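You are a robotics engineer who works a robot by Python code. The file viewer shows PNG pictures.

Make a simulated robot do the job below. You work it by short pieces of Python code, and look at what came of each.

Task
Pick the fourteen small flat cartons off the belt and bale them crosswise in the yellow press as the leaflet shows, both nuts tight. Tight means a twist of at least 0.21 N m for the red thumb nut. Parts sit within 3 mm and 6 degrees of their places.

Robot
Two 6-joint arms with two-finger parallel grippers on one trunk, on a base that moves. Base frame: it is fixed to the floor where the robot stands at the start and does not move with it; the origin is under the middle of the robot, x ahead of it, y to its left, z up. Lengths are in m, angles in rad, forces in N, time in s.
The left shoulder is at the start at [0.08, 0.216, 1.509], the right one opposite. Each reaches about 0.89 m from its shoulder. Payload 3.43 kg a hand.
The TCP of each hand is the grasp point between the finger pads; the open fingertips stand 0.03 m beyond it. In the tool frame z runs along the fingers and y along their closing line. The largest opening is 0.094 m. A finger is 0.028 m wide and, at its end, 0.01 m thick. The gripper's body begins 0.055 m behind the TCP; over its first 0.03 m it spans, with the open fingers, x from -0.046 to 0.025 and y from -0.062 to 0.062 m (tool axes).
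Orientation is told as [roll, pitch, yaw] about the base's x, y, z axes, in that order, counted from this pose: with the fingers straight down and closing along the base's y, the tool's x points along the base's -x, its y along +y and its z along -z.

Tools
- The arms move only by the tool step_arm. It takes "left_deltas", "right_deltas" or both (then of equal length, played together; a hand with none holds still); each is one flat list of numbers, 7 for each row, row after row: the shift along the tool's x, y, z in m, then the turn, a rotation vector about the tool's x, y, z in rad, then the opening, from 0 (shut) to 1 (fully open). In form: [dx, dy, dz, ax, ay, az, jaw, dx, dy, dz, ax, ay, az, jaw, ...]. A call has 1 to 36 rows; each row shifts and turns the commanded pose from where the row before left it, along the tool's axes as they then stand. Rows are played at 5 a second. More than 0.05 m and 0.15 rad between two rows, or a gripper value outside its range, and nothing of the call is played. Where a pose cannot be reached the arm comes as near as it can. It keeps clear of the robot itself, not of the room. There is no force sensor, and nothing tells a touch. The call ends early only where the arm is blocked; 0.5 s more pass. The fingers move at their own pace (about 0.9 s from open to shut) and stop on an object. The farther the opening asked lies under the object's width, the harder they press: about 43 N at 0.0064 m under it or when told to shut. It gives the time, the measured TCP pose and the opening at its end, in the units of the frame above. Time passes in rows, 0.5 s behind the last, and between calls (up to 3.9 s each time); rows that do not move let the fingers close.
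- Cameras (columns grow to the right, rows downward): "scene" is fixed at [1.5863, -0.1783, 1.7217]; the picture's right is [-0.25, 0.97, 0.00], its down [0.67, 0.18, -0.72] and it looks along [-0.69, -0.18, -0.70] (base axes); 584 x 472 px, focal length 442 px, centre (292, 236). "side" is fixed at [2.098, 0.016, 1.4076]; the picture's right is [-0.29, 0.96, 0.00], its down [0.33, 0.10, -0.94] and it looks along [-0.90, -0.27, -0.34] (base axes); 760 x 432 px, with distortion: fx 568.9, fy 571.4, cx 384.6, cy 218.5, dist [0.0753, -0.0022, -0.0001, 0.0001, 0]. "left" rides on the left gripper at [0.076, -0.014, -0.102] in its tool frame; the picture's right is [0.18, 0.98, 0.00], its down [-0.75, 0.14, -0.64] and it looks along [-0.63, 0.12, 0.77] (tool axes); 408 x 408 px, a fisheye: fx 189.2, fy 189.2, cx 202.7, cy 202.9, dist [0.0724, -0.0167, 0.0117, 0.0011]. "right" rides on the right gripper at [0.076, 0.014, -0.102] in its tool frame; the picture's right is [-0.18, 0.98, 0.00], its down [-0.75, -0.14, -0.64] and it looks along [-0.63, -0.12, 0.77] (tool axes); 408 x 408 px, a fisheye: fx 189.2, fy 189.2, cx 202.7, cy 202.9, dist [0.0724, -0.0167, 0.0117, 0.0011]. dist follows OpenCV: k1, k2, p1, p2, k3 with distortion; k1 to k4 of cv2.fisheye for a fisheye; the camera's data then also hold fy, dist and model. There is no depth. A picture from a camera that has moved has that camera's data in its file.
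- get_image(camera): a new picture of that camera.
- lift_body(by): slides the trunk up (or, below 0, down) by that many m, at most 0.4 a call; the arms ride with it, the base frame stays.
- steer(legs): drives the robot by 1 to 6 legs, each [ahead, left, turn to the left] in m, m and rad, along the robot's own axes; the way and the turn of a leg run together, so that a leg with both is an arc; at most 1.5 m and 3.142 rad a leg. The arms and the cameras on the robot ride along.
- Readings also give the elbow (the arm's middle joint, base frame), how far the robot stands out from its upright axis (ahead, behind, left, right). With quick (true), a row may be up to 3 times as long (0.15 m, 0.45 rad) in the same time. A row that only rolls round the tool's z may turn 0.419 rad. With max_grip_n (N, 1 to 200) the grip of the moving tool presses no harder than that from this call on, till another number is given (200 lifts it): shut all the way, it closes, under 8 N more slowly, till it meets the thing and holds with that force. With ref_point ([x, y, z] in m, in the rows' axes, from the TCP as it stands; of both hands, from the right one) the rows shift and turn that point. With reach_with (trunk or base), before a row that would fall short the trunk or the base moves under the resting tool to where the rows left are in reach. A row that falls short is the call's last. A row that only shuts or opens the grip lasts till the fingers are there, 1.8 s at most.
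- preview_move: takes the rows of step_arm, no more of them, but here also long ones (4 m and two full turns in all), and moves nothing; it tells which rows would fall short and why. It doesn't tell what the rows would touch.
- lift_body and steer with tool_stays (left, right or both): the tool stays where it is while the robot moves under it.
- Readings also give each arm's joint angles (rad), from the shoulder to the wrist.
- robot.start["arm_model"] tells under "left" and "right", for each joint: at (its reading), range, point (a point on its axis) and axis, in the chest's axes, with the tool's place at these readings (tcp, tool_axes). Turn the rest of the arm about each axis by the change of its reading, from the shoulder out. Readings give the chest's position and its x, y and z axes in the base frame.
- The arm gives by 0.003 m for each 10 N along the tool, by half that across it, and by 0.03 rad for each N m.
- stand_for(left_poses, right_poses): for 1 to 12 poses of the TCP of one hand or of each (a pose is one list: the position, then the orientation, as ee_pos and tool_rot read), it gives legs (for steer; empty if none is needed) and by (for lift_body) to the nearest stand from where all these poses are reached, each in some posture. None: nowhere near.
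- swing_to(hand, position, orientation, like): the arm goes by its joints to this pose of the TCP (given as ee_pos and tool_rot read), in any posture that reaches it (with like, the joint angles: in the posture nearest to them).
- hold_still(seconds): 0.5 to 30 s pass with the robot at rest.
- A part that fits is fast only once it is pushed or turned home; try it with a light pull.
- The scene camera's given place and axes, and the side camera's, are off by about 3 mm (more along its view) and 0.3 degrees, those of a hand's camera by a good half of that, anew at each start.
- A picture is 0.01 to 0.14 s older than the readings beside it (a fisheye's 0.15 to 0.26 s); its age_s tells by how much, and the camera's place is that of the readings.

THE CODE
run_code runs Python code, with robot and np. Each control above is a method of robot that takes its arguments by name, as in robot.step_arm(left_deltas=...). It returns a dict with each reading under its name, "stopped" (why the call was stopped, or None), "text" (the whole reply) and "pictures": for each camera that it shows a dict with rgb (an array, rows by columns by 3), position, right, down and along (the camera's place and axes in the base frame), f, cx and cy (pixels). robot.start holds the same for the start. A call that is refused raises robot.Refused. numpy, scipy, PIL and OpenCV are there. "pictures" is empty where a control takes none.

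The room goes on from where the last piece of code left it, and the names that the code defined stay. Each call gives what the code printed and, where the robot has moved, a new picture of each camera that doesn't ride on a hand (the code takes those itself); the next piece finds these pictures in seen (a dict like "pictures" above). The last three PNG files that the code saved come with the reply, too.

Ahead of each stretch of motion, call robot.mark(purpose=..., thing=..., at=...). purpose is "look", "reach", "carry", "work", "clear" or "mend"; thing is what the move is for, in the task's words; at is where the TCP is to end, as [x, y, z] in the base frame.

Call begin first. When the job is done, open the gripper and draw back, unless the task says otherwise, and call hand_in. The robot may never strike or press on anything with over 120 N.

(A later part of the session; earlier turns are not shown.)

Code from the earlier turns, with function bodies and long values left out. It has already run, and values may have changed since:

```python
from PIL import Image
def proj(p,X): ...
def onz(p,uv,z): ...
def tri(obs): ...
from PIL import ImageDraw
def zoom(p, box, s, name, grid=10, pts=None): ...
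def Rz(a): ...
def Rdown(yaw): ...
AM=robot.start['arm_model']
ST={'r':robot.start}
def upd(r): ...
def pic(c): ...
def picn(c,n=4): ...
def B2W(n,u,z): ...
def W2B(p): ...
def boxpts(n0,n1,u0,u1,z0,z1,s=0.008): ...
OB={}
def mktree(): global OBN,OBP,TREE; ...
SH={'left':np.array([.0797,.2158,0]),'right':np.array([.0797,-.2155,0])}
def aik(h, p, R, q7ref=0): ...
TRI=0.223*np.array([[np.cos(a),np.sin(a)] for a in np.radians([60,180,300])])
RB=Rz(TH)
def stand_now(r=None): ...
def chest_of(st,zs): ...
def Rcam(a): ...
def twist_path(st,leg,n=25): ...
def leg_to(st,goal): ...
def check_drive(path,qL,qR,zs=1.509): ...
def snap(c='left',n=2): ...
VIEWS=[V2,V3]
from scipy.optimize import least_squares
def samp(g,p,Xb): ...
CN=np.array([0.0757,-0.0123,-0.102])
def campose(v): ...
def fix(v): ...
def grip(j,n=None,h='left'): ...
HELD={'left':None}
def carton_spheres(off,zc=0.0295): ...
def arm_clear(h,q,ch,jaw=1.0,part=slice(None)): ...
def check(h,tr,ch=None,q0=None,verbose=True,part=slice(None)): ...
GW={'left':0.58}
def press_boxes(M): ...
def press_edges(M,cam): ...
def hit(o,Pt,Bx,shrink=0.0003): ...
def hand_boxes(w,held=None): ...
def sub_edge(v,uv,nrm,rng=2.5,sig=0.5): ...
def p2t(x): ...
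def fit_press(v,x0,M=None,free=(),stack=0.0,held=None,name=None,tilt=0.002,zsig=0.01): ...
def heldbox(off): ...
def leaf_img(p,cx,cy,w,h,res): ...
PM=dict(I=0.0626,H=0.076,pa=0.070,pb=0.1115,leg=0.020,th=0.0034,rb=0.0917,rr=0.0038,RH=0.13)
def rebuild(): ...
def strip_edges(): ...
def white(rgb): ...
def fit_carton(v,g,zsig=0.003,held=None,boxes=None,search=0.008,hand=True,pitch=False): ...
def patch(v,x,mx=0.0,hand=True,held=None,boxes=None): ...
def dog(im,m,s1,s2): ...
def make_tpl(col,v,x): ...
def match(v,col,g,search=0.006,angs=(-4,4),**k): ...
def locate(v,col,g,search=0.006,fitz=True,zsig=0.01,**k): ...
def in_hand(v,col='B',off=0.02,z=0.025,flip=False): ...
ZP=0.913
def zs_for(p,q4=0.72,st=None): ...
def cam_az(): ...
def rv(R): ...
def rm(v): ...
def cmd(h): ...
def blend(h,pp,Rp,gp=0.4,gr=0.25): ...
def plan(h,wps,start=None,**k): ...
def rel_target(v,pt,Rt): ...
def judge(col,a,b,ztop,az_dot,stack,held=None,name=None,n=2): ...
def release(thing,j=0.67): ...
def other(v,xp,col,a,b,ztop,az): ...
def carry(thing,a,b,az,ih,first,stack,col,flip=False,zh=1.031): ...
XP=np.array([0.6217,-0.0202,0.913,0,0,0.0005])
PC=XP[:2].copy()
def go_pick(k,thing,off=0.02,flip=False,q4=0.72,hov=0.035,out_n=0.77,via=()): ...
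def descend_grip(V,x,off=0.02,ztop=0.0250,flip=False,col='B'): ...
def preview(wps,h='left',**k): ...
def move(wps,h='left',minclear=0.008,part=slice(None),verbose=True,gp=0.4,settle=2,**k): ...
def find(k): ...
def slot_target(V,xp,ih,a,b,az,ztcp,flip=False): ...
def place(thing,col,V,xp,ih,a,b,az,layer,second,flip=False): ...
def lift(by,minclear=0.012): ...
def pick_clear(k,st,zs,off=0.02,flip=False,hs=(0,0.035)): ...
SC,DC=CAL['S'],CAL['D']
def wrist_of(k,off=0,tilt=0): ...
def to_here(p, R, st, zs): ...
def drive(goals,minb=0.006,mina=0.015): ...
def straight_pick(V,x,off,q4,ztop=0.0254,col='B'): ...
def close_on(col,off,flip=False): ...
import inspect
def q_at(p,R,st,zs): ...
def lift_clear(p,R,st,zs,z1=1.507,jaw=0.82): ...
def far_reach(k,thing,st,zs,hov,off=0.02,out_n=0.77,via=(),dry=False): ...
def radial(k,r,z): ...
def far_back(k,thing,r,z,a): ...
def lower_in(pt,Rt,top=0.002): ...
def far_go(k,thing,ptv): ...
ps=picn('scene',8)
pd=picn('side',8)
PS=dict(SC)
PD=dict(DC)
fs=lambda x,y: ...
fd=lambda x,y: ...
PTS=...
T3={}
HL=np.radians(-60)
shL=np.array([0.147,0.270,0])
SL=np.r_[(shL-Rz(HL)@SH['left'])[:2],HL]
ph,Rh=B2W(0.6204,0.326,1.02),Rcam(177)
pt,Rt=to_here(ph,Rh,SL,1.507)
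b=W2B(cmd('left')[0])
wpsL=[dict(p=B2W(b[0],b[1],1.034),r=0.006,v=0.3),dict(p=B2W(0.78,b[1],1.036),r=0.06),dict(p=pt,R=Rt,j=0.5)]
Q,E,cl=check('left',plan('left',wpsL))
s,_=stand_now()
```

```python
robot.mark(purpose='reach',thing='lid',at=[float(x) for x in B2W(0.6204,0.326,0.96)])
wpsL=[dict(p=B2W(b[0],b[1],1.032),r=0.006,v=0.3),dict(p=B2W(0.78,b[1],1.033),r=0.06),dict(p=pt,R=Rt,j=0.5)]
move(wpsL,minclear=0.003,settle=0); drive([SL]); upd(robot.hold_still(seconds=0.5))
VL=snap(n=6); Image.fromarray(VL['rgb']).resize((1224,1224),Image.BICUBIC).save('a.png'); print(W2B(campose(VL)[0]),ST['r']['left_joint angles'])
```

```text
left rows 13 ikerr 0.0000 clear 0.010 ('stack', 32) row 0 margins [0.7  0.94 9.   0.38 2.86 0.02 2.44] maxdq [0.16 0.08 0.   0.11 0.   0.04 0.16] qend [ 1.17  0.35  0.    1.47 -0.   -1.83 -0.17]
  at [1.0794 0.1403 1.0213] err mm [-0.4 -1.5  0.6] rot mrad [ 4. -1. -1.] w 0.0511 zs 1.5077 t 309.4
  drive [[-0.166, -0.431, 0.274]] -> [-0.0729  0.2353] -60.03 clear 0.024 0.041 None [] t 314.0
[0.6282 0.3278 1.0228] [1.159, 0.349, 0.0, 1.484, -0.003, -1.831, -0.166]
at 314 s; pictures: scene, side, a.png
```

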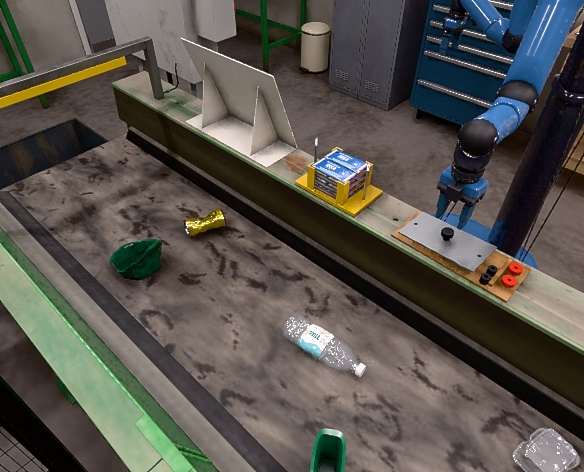

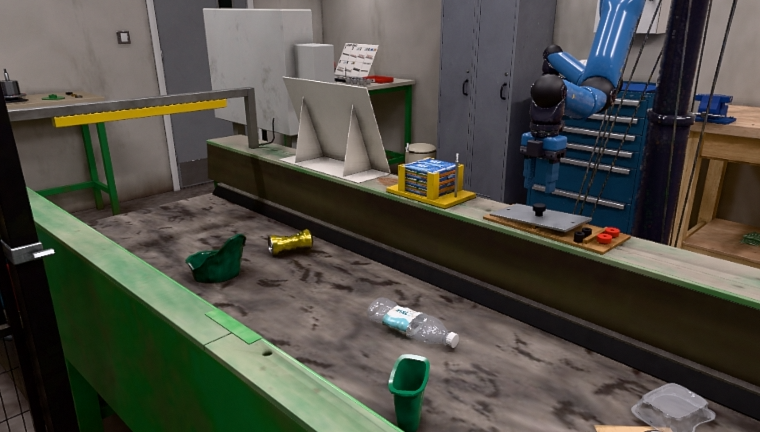

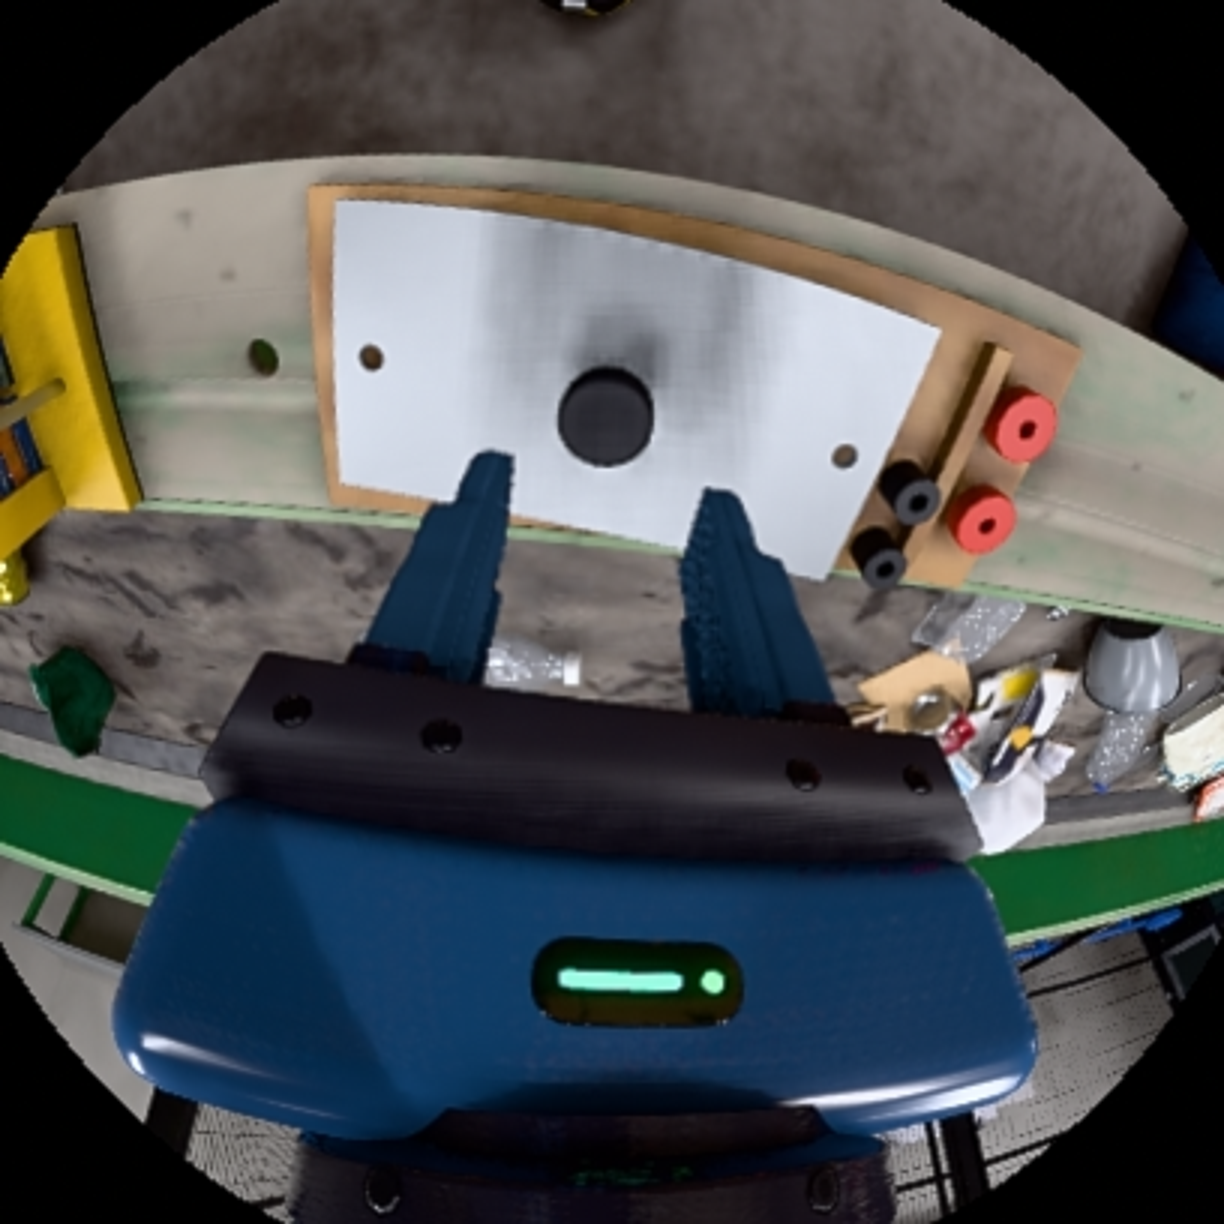

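```python
def circ(c,r,n=24,a0=0,a1=360):
    t=np.radians(np.linspace(a0,a1,n,endpoint=(a1-a0)<359)); return np.array(c)+r*np.c_[np.cos(t),np.sin(t),0*t],np.c_[-np.sin(t),np.cos(t),0*t]
def seg(p,q,n,m=0.06):
    p=np.array(p,float);q=np.array(q,float); s=np.linspace(m,1-m,n)[:,None]; return p+(q-p)*s,np.tile((q-p)/np.linalg.norm(q-p),(n,1))
def cat(L): return np.vstack([a for a,b in L]),np.vstack([b for a,b in L])
def efit(v,model,x0,rngs=(3,2,1.5,1.2),prior=None,name=None,box=None,s=4,gmin=8,boxes=None,held=None,c=None,tang=1.0):
    # model(x) -> points, tangents in the base frame
    hand='r' in v; c=c or (fix(v) if hand else v); x=np.array(x0,float)
    for rng in rngs:
        W,D=model(x); uv=proj(c,W); ok=(uv.min(1)>4)&(uv[:,0]<v['rgb'].shape[1]-5)&(uv[:,1]<v['rgb'].shape[0]-5)
        if hand:
            tp,tR=campose(v); ok&=~hit(CN,(W-tp)@tR,hand_boxes(v['r']['left_gripper_width'],held))&(np.hypot(uv[:,0]-203,uv[:,1]-203)<225)
        if boxes is not None: ok&=~boxes(x,W,c['position'])
        tg=proj(c,W+1e-4*D)-uv; tg/=np.linalg.norm(tg,axis=1)[:,None]; nrm=np.c_[-tg[:,1],tg[:,0]]
        off,g=sub_edge2(v,uv,nrm,rng,tang); ok&=g>gmin; tgt=uv+off[:,None]*nrm; wt=np.minimum(g,30)/30
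        f=lambda x:np.r_[(((proj(c,model(x)[0])-tgt)*nrm).sum(1)*wt)[ok],prior(x) if prior else []]
        r=least_squares(f,x,loss='cauchy',f_scale=0.4,x_scale=1e-3); x=r.x
    res=r.fun[:ok.sum()]
    if name:
        box=box or (0,0,408,270); im=Image.fromarray(v['rgb']).crop(box).resize(((box[2]-box[0])*s,(box[3]-box[1])*s),Image.BICUBIC); d=ImageDraw.Draw(im); uv=proj(c,model(x)[0])
        for (a,b),e in zip((uv[ok]+.5-box[:2])*s,res): d.ellipse([a-1.5,b-1.5,a+1.5,b+1.5],fill=(0,255,0) if abs(e)<.6 else (255,0,255))
        im.save(name)
    return x,(int(ok.sum()),round(float(np.median(np.abs(res))),2),round(float((np.abs(res)<.6).mean()),2))
exec(inspect.getsource(sub_edge).replace('def sub_edge(v,uv,nrm,rng=2.5,sig=0.5)','def sub_edge2(v,uv,nrm,rng=2.5,tang=1.0,sig=0.5)').replace('for o in(-1,0,1)','for o in(-tang,0,tang)'),globals())
LM=dict(hl=0.1075,hw=0.0575,hb=0.0917,hr=0.0046,kr=0.015,kh=0.027,t=0.004)
def lid_edges(M,knob=True):
    hl,hw=M['hl'],M['hw']; L=[seg((-hw,-hl,0),(-hw,hl,0),40),seg((hw,-hl,0),(hw,hl,0),40),seg((-hw,-hl,0),(hw,-hl,0),24),seg((-hw,hl,0),(hw,hl,0),24)]
    L+=[circ((0,s*M['hb'],0),M['hr'],16) for s in(-1,1)]
    if knob: L+=[circ((0,0,M['kh']),M['kr'],18,-80,80)]
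    return cat(L)
def lid_model(free=(),knob=True):
    def m(x):
        M=dict(LM); M.update(zip(free,x[6:])); R,o=p2t(x); P_,D=lid_edges(M,knob); return P_@R.T+o,D@R.T
    return m
x0=np.r_[0.6193,0.3277,0.9226,0.077,0,-0.056]
free=('hl','hw','hr','kr','kh')
xl,q=efit(VL,lid_model(free),np.r_[x0,[LM[k] for k in free]],rngs=(5,4,3,2,1.5,1.2),name='a.png',box=(90,50,380,210),s=5,tang=0.5); print(xl,q)
for P_ in (PS,PD):
    xx,q=efit(P_,lid_model(free),xl,prior=lambda x:np.r_[(x[6:]-xl[6:])*1e4,(x[2]-xl[2])*1e4]); print(xx,q)
```

```text
[ 0.6191  0.3292  0.9242  0.0793  0.001  -0.0611  0.1078  0.0573  0.0049  0.0154  0.0269] (157, 0.06, 1.0)
[ 0.6213  0.3285  0.9242  0.0819  0.0159 -0.0597  0.1078  0.0573  0.0049  0.0154  0.0269] (176, 0.13, 0.98)
[ 0.6242  0.3307  0.9242  0.0771  0.0153 -0.0559  0.1078  0.0573  0.0049  0.0154  0.0269] (161, 0.11, 0.95)
at 314 s; pictures: a.png
```

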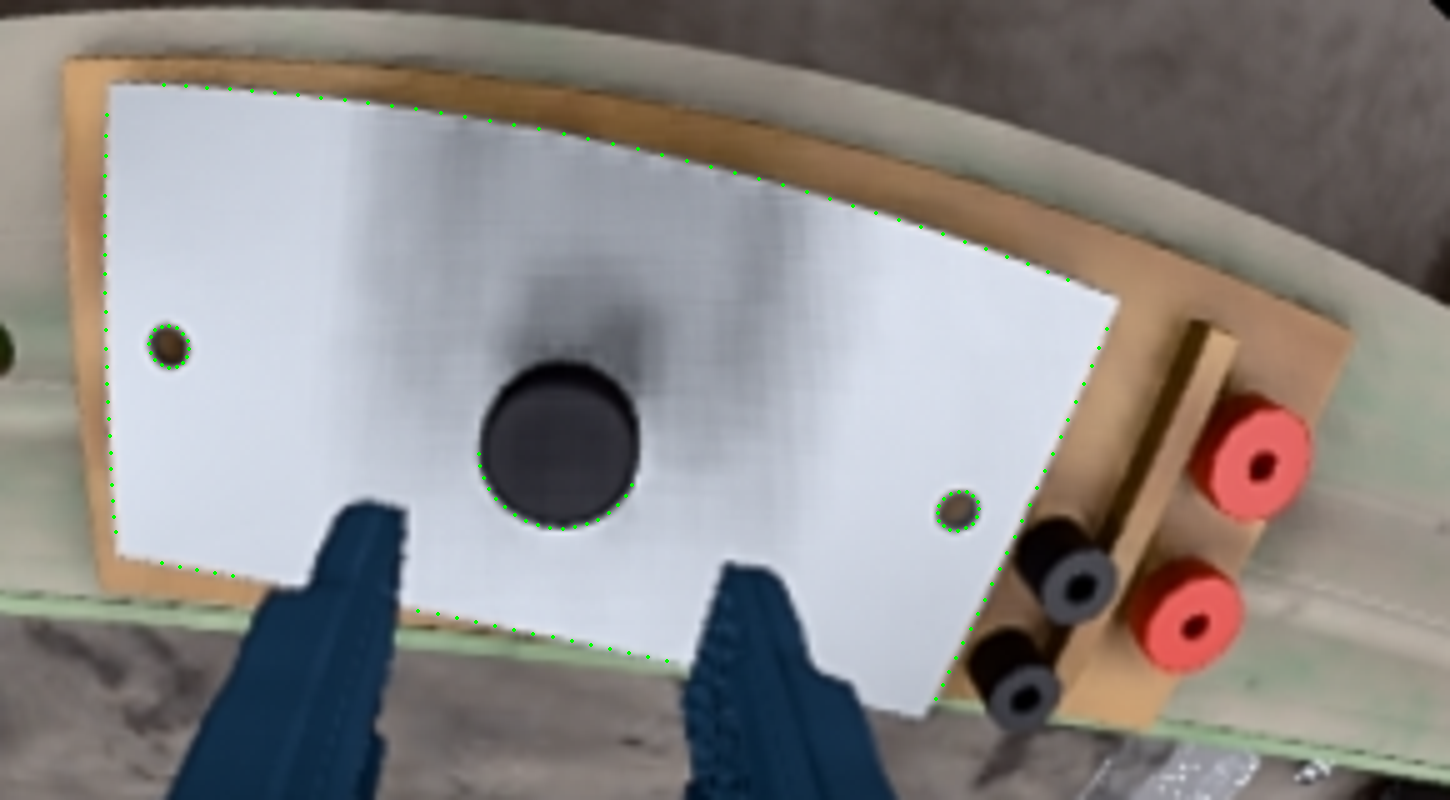

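```python
LM.update(hl=0.1078,hw=0.0573,hr=0.0049,kr=0.0152,kh=0.027)
def rel6(v,pt,Rt):
    pc,Rc=campose(v); pm,Rm=cmd('left'); D=Rm@Rc.T; return pm+D@(pt-pc),D@Rt
FL=np.diag([-1.,1,-1]); OB.pop('lid'); mktree()
Rl,ol=p2t(xl); DL=0.037
pt,Rt=rel6(VL,ol+Rl@[0,0,DL],Rl@FL); pa=pt+Rl@[0,0,0.028]
move([dict(p=pa,R=Rt,j=0.47,r=0.01,v=0.6),dict(p=pt,v=0.4)],minclear=0.004,settle=0)
grip(0,40); GW['left']=0.32
def lid_in_hand(v,g=None,name=None,**k):
    tp,tR=campose(v); p,R=g if g is not None else (np.array([0,0,DL]),FL)
    x0=np.r_[W2B(tp+tR@p),rv(RB.T@tR@R)]; x,q=efit(v,lid_model(knob=False),x0,rngs=(4,3,2,1.5,1.2),name=name,tang=0.5,**k); Rl,ol=p2t(x)
    p,R=tR.T@(ol-tp),tR.T@Rl; print('  lid in hand mm',(p*1e3).round(2),'rot mrad',(rv(R@FL)*1e3).round(1),q,'| belt',x); return p,R
v=snap(n=4); gl=lid_in_hand(v,name='a.png')
```

```text
left rows 4 ikerr 0.0000 clear 0.018 ('tray', 32) row 3 margins [0.72 1.46 9.   1.1  2.79 0.21 2.84] maxdq [0.02 0.02 0.   0.05 0.04 0.07 0.01] qend [ 1.13  0.31  0.    1.35 -0.08 -1.65 -0.15]
  at [0.6191 0.3245 0.9593] err mm [ 1.  -2.  -0.2] rot mrad [ 2. -3. -1.] w 0.0443 zs 1.5087 t 315.8
  grip 0.0311 [0.6192 0.3242 0.9591] None t 317.1
  lid in hand mm [ 0.25 -0.35 36.92] rot mrad [-0.7  0.4 -0.7] (138, 0.1, 1.0) | belt [ 0.6194  0.3277  0.9226  0.0811  0.0009 -0.0616]
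at 317 s; pictures: scene, side, a.png
```

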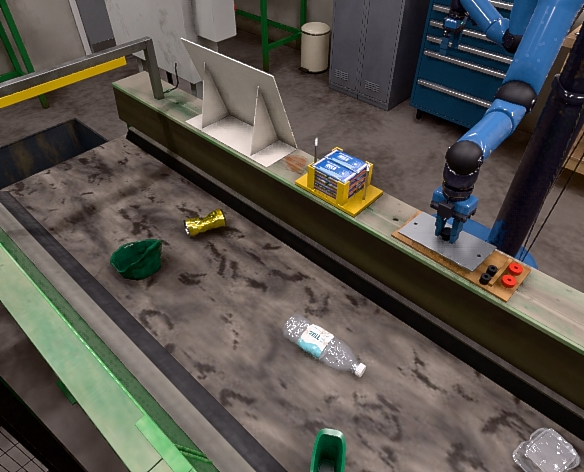

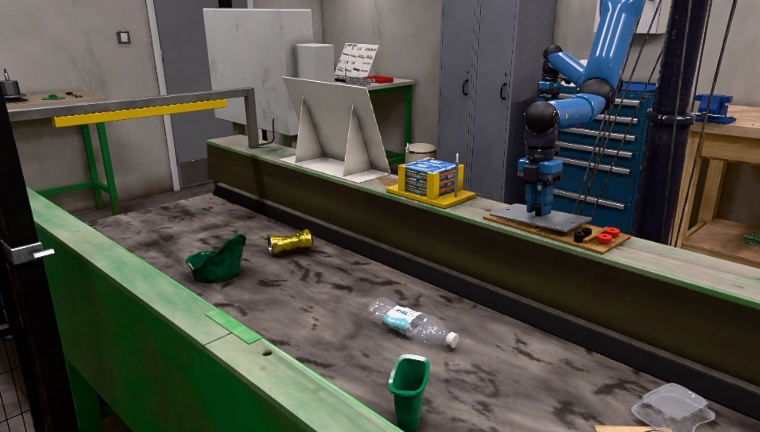

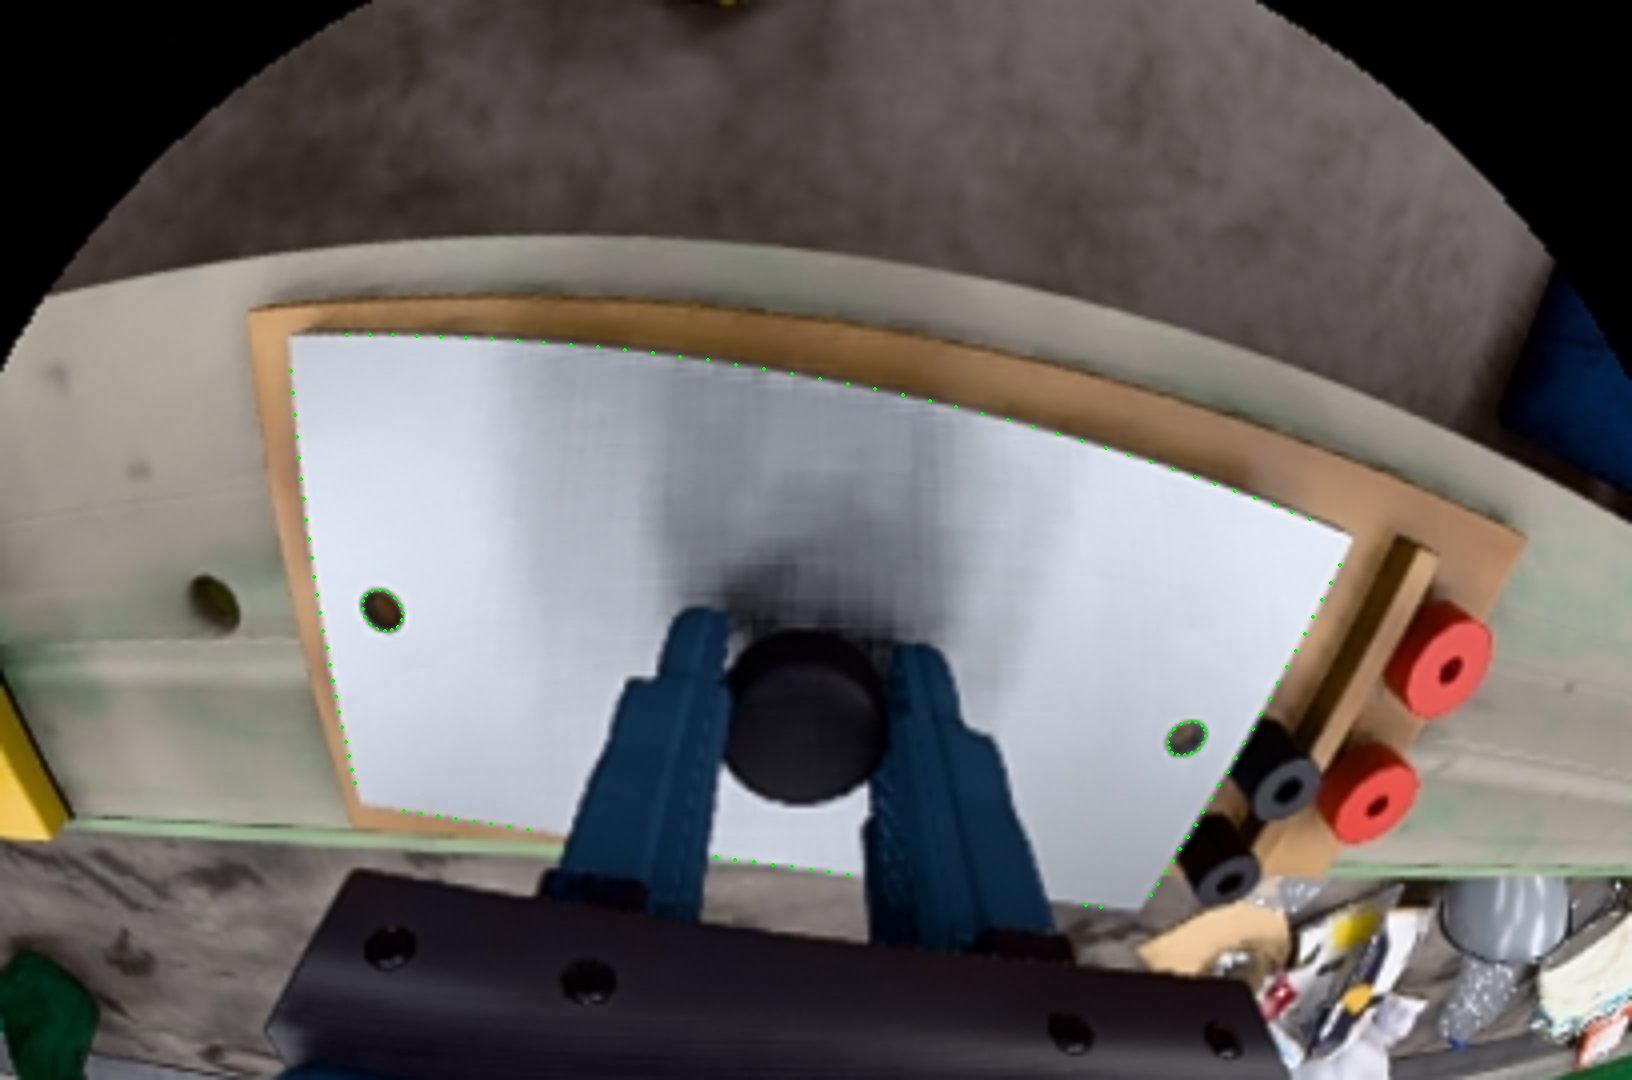

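```python
VG=v
sel=[]
for i,w in enumerate(VIEWS):
    tp,tR=campose(w); b=W2B(tp); az=np.degrees(np.arctan2(*W2B(tR[:,0])[1::-1]))%360
    if abs(b[0]-.622)<.06 and abs(b[1]+.02)<.06 and b[2]>1.003: sel.append((i,round(az),b))
for s_ in sel: print(s_)
w=VIEWS[[s_[0] for s_ in sel if abs(s_[1]-180)<5][-1]]
ims=[]
for i in [s_[0] for s_ in sel if abs(s_[1]-180)<5][-7:][::3]+[s_[0] for s_ in sel if abs(s_[1]-90)<5][-6:][:1]:
    w=VIEWS[i]
    for sgn in(-1,1):
        uv=proj(fix(w),B2W(0.6235,-0.021+sgn*0.0917,1.034))[0].round().astype(int)
        ims.append(Image.fromarray(w['rgb']).crop((uv[0]-25,uv[1]-25,uv[0]+25,uv[1]+25)).resize((400,400),Image.BICUBIC))
im=Image.new('RGB',(1600,800))
for k,a in enumerate(ims): im.paste(a,(400*(k//2),400*(k%2)))
im.save('a.png')
```

```text
(8, 90, array([ 0.593 , -0.0391,  1.0303]))
(15, 90, array([ 0.6538, -0.0358,  1.0324]))
(20, 180, array([ 0.6395, -0.0498,  1.0322]))
(27, 180, array([0.6431, 0.0118, 1.0311]))
(34, 270, array([0.6531, 0.0007, 1.0318]))
(39, 90, array([ 0.5934, -0.0382,  1.0321]))
(44, 0, array([ 0.604 , -0.0489,  1.0321]))
(49, 180, array([0.6459, 0.0099, 1.0311]))
(55, 90, array([ 0.5943, -0.0394,  1.0327]))
(61, 90, array([ 0.6541, -0.0359,  1.0318]))
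(63, 90, array([ 0.653 , -0.04  ,  1.0041]))
(64, 90, array([ 0.6531, -0.0401,  1.0038]))
(67, 180, array([ 0.6408, -0.0523,  1.031 ]))
(68, 180, array([ 0.6434, -0.0519,  1.0058]))
(69, 180, array([ 0.6446, -0.0503,  1.0054]))
(70, 180, array([ 0.6447, -0.0503,  1.0051]))
(73, 180, array([0.6409, 0.0077, 1.0312]))
(74, 180, array([0.6436, 0.0086, 1.0115]))
(75, 180, array([0.6436, 0.0085, 1.0114]))
(80, 91, array([ 0.593 , -0.0445,  1.0313]))
(81, 91, array([ 0.5949, -0.0469,  1.0157]))
(82, 91, array([ 0.5949, -0.0471,  1.0154]))
(87, 90, array([ 0.6519, -0.0458,  1.0355]))
(88, 90, array([ 0.6535, -0.0455,  1.0222]))
(89, 90, array([ 0.6536, -0.0457,  1.0219]))
at 317 s; pictures: a.png
```

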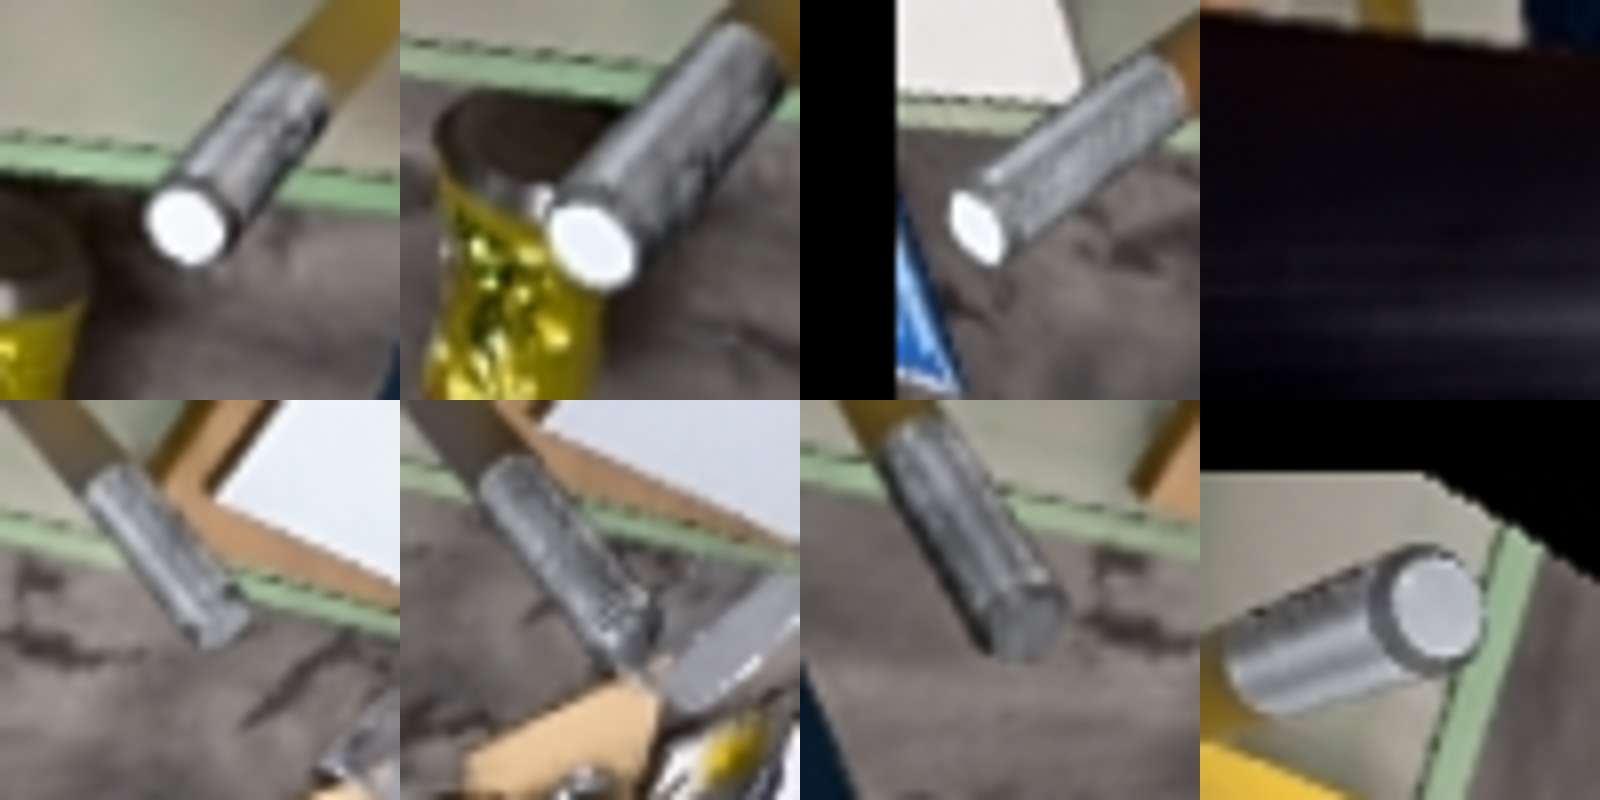

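```python
RAYS={-1:[],1:[]}; PF={}
for i in (8,20,27,34,39,44,49,55,67,69,70,73,74,75,80):
    w=VIEWS[i]; tp,tR=campose(w); st_={8:0,20:.011,27:.022,34:.033,39:.033,44:.033,49:.044,55:.044}.get(i,.066)
    xp_,q=fit_press(w,XP+np.r_[0.001,-0.0005,0,0,0,0],held=heldbox(0.021),stack=st_+.011); xp_,q=fit_press(w,xp_,held=heldbox(0.021),stack=st_+.011); R,o=p2t(xp_); PF[i]=xp_; c=fix(w); out=[]
    for sg in(-1,1):
        m=lambda x:(lambda P_,D:(P_@R.T+o,D@R.T))(*circ((x[0],x[1],0.129),x[2],24))
        W=m([0,sg*0.0917,0.003])[0]; uv=proj(c,W)
        if hit(CN,(W-tp)@tR,hand_boxes(w['r']['left_gripper_width'])).any() or uv.min()<6 or np.hypot(*(uv-203).T).max()>222: continue
        x,qq=efit(w,m,[0,sg*0.0917,0.003],rngs=(2,1.5,1,1),tang=0.3,prior=lambda x:[(x[2]-0.003)*3e3],gmin=10)
        cam=(c['position']-o)@R; out.append((sg,(x*1e3).round(1),qq))
        if qq[0]>=14 and q[2]>0.88: RAYS[sg].append((cam,np.r_[x[:2],0.129]))
    print(i,xp_[:3],q,out)
for sg in(-1,1):
    A=np.zeros((3,3)); b=np.zeros(3)
    for o,p in RAYS[sg]:
        d=(p-o)/np.linalg.norm(p-o); M_=np.eye(3)-np.outer(d,d); A+=M_; b+=M_@o
    X=np.linalg.solve(A,b); print(sg,(X*1e3).round(2),[round(float(np.linalg.norm(np.cross(X-o,(p-o)/np.linalg.norm(p-o))))*1e3,2) for o,p in RAYS[sg]])
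```

```text
8 [ 0.6209 -0.0205  0.9127] (167, 0.23, 0.91) [(1, array([ 0.6, 91.7,  3. ]), (9, 0.16, 0.89))]
20 [ 0.6217 -0.0217  0.914 ] (123, 0.31, 0.83) [(-1, array([ -0.4, -93.1,   3. ]), (13, 0.17, 1.0)), (1, array([-0.4, 93.6,  3. ]), (10, 0.05, 1.0))]
27 [ 0.6209 -0.021   0.9128] (226, 0.15, 0.9) [(-1, array([  0.8, -92.2,   3.1]), (22, 0.17, 0.95)), (1, array([-1.5, 89.1,  2.8]), (24, 0.14, 1.0))]
34 [ 0.6216 -0.0201  0.9131] (144, 0.19, 0.9) []
39 [ 0.6212 -0.0203  0.9128] (136, 0.19, 0.93) [(1, array([-1. , 90.2,  2.8]), (24, 0.08, 1.0))]
44 [ 0.622  -0.0204  0.9132] (201, 0.12, 0.94) [(-1, array([  0.6, -94.1,   3. ]), (10, 0.17, 0.9)), (1, array([-0.6, 92. ,  2.7]), (15, 0.22, 1.0))]
49 [ 0.6224 -0.0211  0.9128] (215, 0.15, 0.93) [(-1, array([ -1.2, -92.2,   2.9]), (18, 0.29, 1.0)), (1, array([-1.5, 89. ,  2.8]), (24, 0.14, 0.96))]
55 [ 0.6243 -0.0216  0.9137] (123, 0.18, 0.9) [(1, array([-1.3, 90.3,  2.8]), (20, 0.09, 1.0))]
67 [ 0.6227 -0.0211  0.913 ] (134, 0.12, 0.89) [(-1, array([ -1.7, -89.8,   3. ]), (24, 0.07, 1.0)), (1, array([-0.6, 91.2,  3. ]), (10, 0.06, 1.0))]
69 [ 0.6239 -0.0198  0.9126] (165, 0.14, 0.99) [(-1, array([  1.2, -92.6,   3.1]), (18, 0.25, 0.94)), (1, array([ 0.6, 91.6,  2.5]), (19, 0.14, 1.0))]
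70 [ 0.6239 -0.0198  0.9129] (161, 0.14, 0.99) [(-1, array([  0.5, -91.9,   3. ]), (16, 0.28, 0.81)), (1, array([ 0.6, 90.3,  2.9]), (14, 0.14, 1.0))]
73 [ 0.6244 -0.0215  0.9118] (170, 0.16, 0.92) [(-1, array([  0.7, -92.4,   3. ]), (15, 0.17, 1.0)), (1, array([-1.8, 88.8,  2.8]), (24, 0.1, 1.0))]
74 [ 0.6232 -0.0209  0.9124] (202, 0.15, 0.98) [(1, array([-0.6, 93.3,  3. ]), (13, 0.14, 1.0))]
75 [ 0.6232 -0.021   0.9122] (202, 0.15, 0.97) [(1, array([-0.7, 93.3,  3. ]), (10, 0.06, 1.0))]
80 [ 0.6237 -0.0216  0.9124] (136, 0.18, 0.97) []
-1 [ -1.6  -89.64 131.33] [1.01, 0.83, 1.47, 1.0, 0.46, 0.73]
1 [ -0.61  90.1  128.81] [0.82, 0.35, 1.5, 0.9, 0.61, 1.1, 1.14, 1.12]
at 317 s; pictures: none, as the robot has not moved
```

```python
RAYS={-1:[],1:[]}
for i,xp_ in PF.items():
    w=VIEWS[i]; tp,tR=campose(w); R,o=p2t(xp_); c=fix(w); out=[]
    if i==20: continue
    for sg in(-1,1):
        m=lambda x:(lambda P_,D:(P_@R.T+o,D@R.T))(*circ((x[0],x[1],0.126),x[2],24))
        W=m([0,sg*0.0917,0.003])[0]; uv=proj(c,W)
        if hit(CN,(W-tp)@tR,hand_boxes(w['r']['left_gripper_width'])).any() or uv.min()<6 or np.hypot(*(uv-203).T).max()>222: continue
        x,qq=efit(w,m,[0,sg*0.0917,0.003],rngs=(1.5,1,1),tang=0.3,prior=lambda x:[(x[2]-0.0029)*3e3],gmin=10)
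        cam=(c['position']-o)@R; out.append((sg,(x*1e3).round(1),qq))
        if qq[0]>=20: RAYS[sg].append((cam,np.r_[x[:2],0.126]))
    print(i,out)
for sg in(-1,1):
    A=np.zeros((3,3)); b=np.zeros(3)
    for o,p in RAYS[sg]:
        d=(p-o)/np.linalg.norm(p-o); M_=np.eye(3)-np.outer(d,d); A+=M_; b+=M_@o
    X=np.linalg.solve(A,b); print(sg,(X*1e3).round(2),[round(float(np.linalg.norm(np.cross(X-o,(p-o)/np.linalg.norm(p-o))))*1e3,2) for o,p in RAYS[sg]])
```

```text
8 [(1, array([-0.1, 91.2,  2.9]), (24, 0.05, 1.0))]
27 [(-1, array([  0.2, -90.6,   2.9]), (24, 0.09, 1.0)), (1, array([ 0.3, 91.3,  2.8]), (24, 0.14, 1.0))]
34 [(-1, array([  0.3, -91.3,   2.9]), (24, 0.08, 1.0))]
39 [(1, array([ 0.3, 91.3,  2.9]), (24, 0.08, 1.0))]
44 [(-1, array([  0.4, -91.1,   2.9]), (24, 0.11, 1.0)), (1, array([ 0.4, 90.7,  2.8]), (24, 0.12, 1.0))]
49 [(-1, array([ -0. , -90.6,   3. ]), (24, 0.14, 1.0)), (1, array([ 0.1, 91.3,  2.9]), (24, 0.14, 0.96))]
55 [(1, array([ 0. , 91.3,  2.9]), (24, 0.09, 1.0))]
67 [(-1, array([  0.1, -91.3,   3. ]), (24, 0.09, 1.0)), (1, array([-0.2, 90.4,  2.9]), (23, 0.11, 1.0))]
69 [(-1, array([ -0.4, -91.2,   3. ]), (24, 0.04, 1.0)), (1, array([-0.1, 90.8,  2.9]), (18, 0.12, 1.0))]
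70 [(-1, array([ -0.4, -91.2,   2.9]), (24, 0.06, 1.0)), (1, array([-0.3, 90.9,  3. ]), (22, 0.27, 0.95))]
73 [(-1, array([  0.1, -90.7,   3. ]), (24, 0.1, 1.0)), (1, array([ 0.1, 91.1,  2.8]), (24, 0.11, 1.0))]
74 [(1, array([-0.3, 92.1,  3.1]), (18, 0.19, 1.0))]
75 [(1, array([-0.1, 91.4,  3. ]), (16, 0.23, 1.0))]
80 []
-1 [  0.25 -91.45 125.46] [0.27, 0.18, 0.11, 0.2, 0.17, 0.25, 0.24, 0.21]
1 [  0.19  91.36 125.68] [0.13, 0.26, 0.21, 0.2, 0.17, 0.04, 0.29, 0.26, 0.07]
at 317 s; pictures: none, as the robot has not moved
```

```python
ROD={-1:np.array([0.0002,-0.0914,0.1256]),1:np.array([0.0002,0.0914,0.1256])}
OB['rods']=np.vstack([boxpts(PC[0]-.002,PC[0]+.004,PC[1]+s*.0914-.003,PC[1]+s*.0914+.003,ZP,1.039,.004) for s in(-1,1)]); mktree()
g_=np.array([[x,y,DL+0.002] for x in np.linspace(-.055,.055,12) for y in np.linspace(-.105,.105,22)]); HELD['left']=(g_,np.full(len(g_),0.003))
XQ=np.r_[0.6225,-0.0207,0.9128,0,0,0]
robot.mark(purpose='carry',thing='lid',at=[float(x) for x in B2W(XQ[0],XQ[1],0.913+0.081+DL)])
p0,R0=cmd('left'); Rl=R0@FL
wps=[dict(p=p0+Rl@[0,0,0.035],r=0.02,v=0.5),dict(p=B2W(0.672,0.255,1.094),R=Rcam(180),r=0.05,v=0.85),dict(p=B2W(0.64,0.06,1.096),r=0.05,v=0.85),dict(p=B2W(XQ[0],XQ[1],1.0875),v=0.6)]
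Q,E,cl=check('left',plan('left',wps)); print([round(c[0],3) for c in cl])
move(wps,minclear=0.002,settle=3)
pic('left'); V=snap(n=6); gl=lid_in_hand(V,gl); Image.fromarray(V['rgb'][:270]).resize((1632,1080),Image.BICUBIC).save('a.png')
```

```text
left rows 14 ikerr 0.0000 clear 0.007 ('rods', 166) row 13 margins [0.74 1.46 9.   1.09 2.79 0.03 2.44] maxdq [0.07 0.06 0.   0.06 0.02 0.07 0.08] qend [ 0.49  0.61  0.    1.26 -0.   -1.87  0.56]
[0.011, 0.036, 0.068, 0.099, 0.078, 0.045, 0.016, 0.014, 0.015, 0.014, 0.013, 0.011, 0.008, 0.007]
left rows 14 ikerr 0.0000 clear 0.007 ('rods', 166) row 13 margins [0.74 1.46 9.   1.09 2.79 0.03 2.44] maxdq [0.07 0.06 0.   0.06 0.02 0.07 0.08] qend [ 0.49  0.61  0.    1.26 -0.   -1.87  0.56]
  at [ 0.6222 -0.0219  1.0891] err mm [-0.3 -1.2  1.6] rot mrad [ 3.  3. -1.] w 0.0311 zs 1.5084 t 320.6
  lid in hand mm [ 0.16 -0.21 36.94] rot mrad [2.5 0.6 0.9] (137, 0.1, 1.0) | belt [ 0.6229 -0.0212  1.0517 -0.0023  0.0032 -0.0024]
at 321 s; pictures: scene, side, a.png
```

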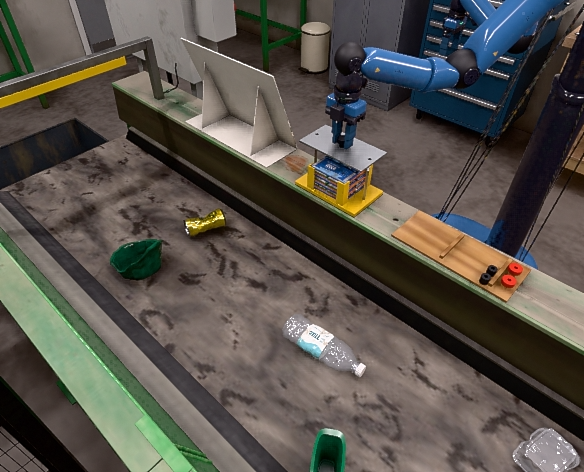

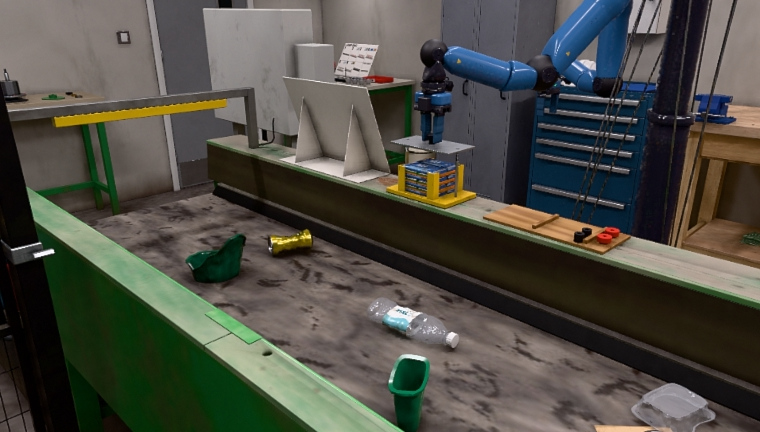

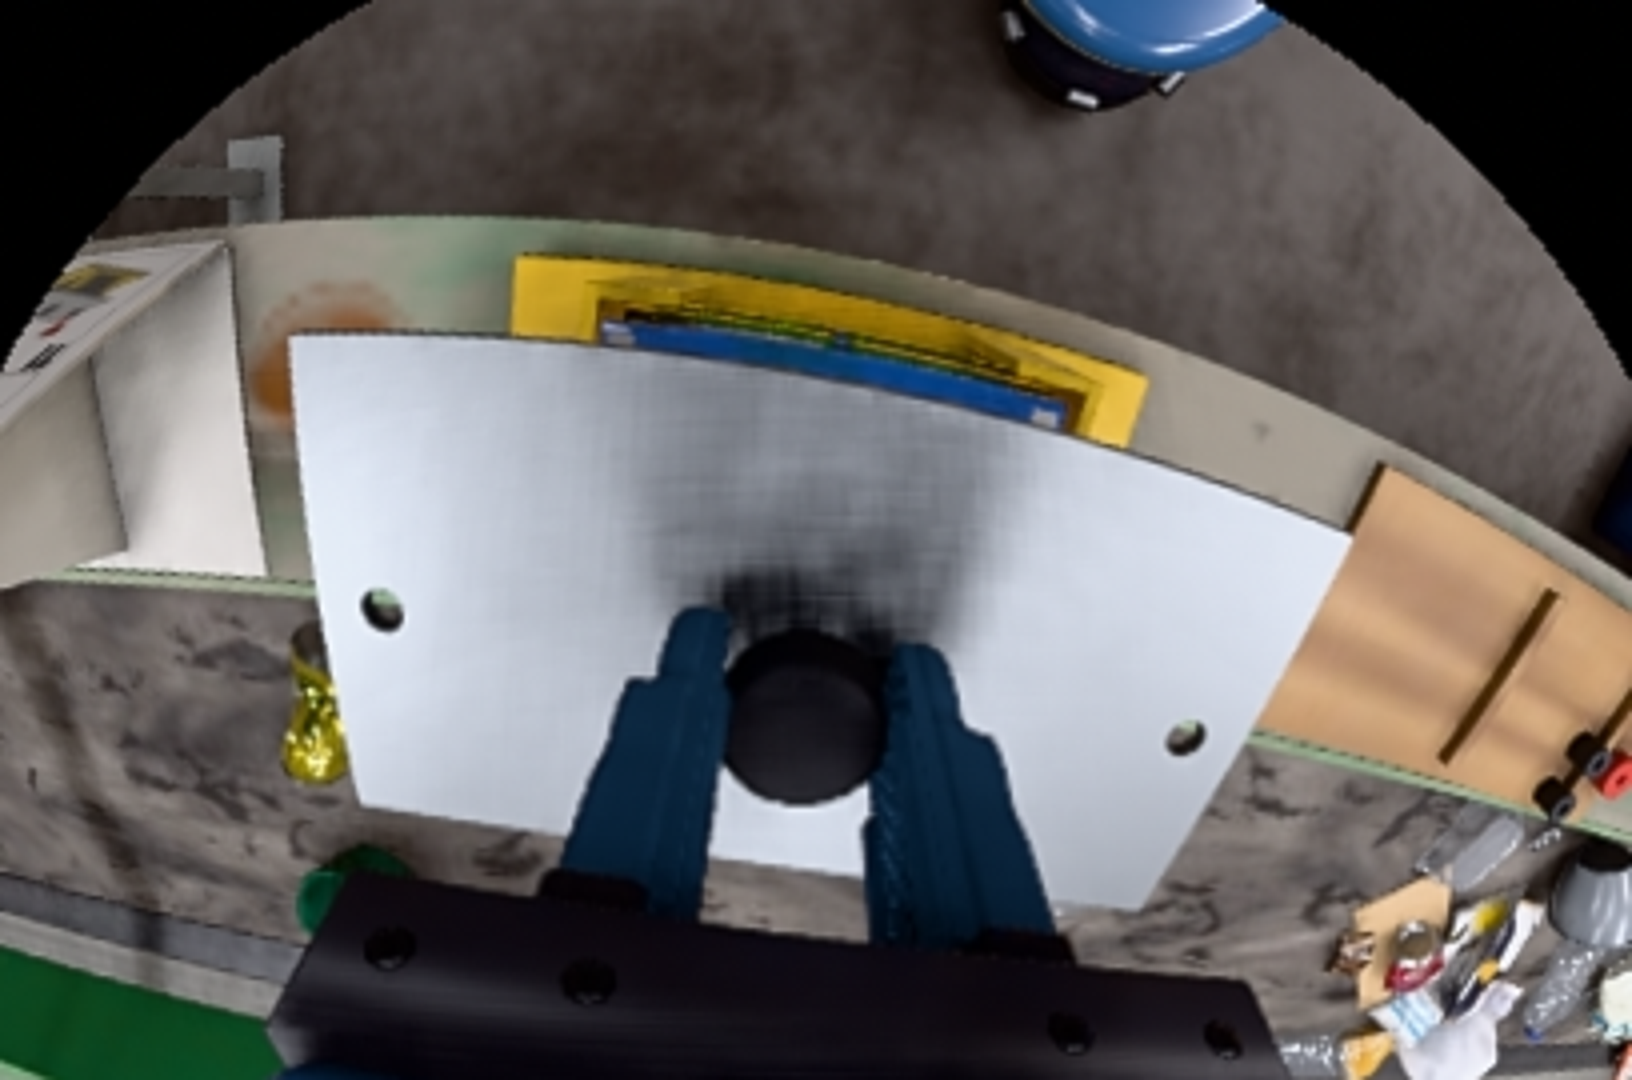

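```python
LIDBOX=[[-.060,-.111,DL-.001],[.060,.111,DL+.006]]
def lid_vs_press(V,xp,gl,pr=True):
    tp,tR=campose(V); R,o=p2t(xp); p=(tp+tR@gl[0]-o)@R; Rl=R.T@tR@gl[1]
    h=[p+Rl@[0,s*0.0917,-0.004] for s in(-1,1)]
    if pr: print('  lid centre mm',(p*1e3).round(2),'rot mrad',(rv(Rl)*1e3).round(1),'hole-rod',[((a-ROD[s])*1e3).round(1) for a,s in zip(h,(-1,1))])
    return p,Rl
def near_model(x,extra=True):
    R,o=p2t(x); pa,pb,I=PM['pa'],PM['pb'],PM['I']
    L=[seg((-pa,-pb,0),(-pa,pb,0),60,.02),seg((-pa,-pb,0),(-pa+.06,-pb,0),20),seg((-pa,pb,0),(-pa+.06,pb,0),20)]
    L+=[seg((-I,s*I,PM['H']),(-I+.02,s*I,PM['H']),6,.15) for s in(-1,1)]+[seg((-I,s*I,PM['H']),(-I,s*(I-.02),PM['H']),6,.15) for s in(-1,1)]
    P_,D=cat(L); return P_@R.T+o,D@R.T
for tilt in (0.002,0.0005):
    xp,q=efit(V,near_model,XQ,rngs=(2,1.5,1.2,1.2),prior=lambda x:np.r_[np.repeat(x[3:5]/tilt*.3,10),np.repeat((x[2]-0.9128)/0.003*.3,10)],held=LIDBOX,name='a.png',box=(110,40,310,130),s=8); print(xp,q); lid_vs_press(V,xp,gl)
# same features in earlier pictures, against the full fit there
for i in (67,69,73,75):
    xx,q=efit(VIEWS[i],near_model,PF[i],rngs=(2,1.5,1.2),prior=lambda x:np.r_[np.repeat((x[3:5]-PF[i][3:5])/0.0005*.3,10),np.repeat((x[2]-PF[i][2])/0.001*.3,10)],held=heldbox(.021),boxes=lambda x,W,c:hit((c-p2t(x)[1])@p2t(x)[0],(W-p2t(x)[1])@p2t(x)[0],np.concatenate([press_boxes(PM),[[[-.0615,-.0615,0],[.0615,.0615,.066]]]]))); print(i,((xx-PF[i])*1e3).round(2),q)
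zoom(V,(80,138,112,168),25,'b.png',grid=0); zoom(V,(281,169,313,199),25,'c.png',grid=0)
```

```text
[ 0.6238 -0.0215  0.9139 -0.0002 -0.0002 -0.0014] (91, 0.1, 1.0)
  lid centre mm [ -0.83   0.32 137.72] rot mrad [-2.1  3.4 -1. ] hole-rod [array([-1.1,  0. ,  8.3]), array([-0.9,  0.6,  7.9])]
[ 0.6238 -0.0215  0.9139 -0.     -0.     -0.0014] (91, 0.1, 1.0)
  lid centre mm [ -0.85   0.34 137.73] rot mrad [-2.2  3.2 -1. ] hole-rod [array([-1.2,  0. ,  8.3]), array([-1. ,  0.6,  7.9])]
67 [ 0.12  0.1   0.09 -0.01  0.03  4.51] (71, 0.09, 0.96)
69 [ 0.22  0.1   0.07 -0.02  0.01  2.  ] (86, 0.1, 1.0)
73 [ 0.13  0.1   0.2  -0.04  0.04  1.98] (82, 0.14, 0.99)
75 [ 0.18  0.08 -0.04 -0.03  0.02  0.08] (84, 0.12, 1.0)
at 321 s; pictures: a.png, b.png, c.png
```

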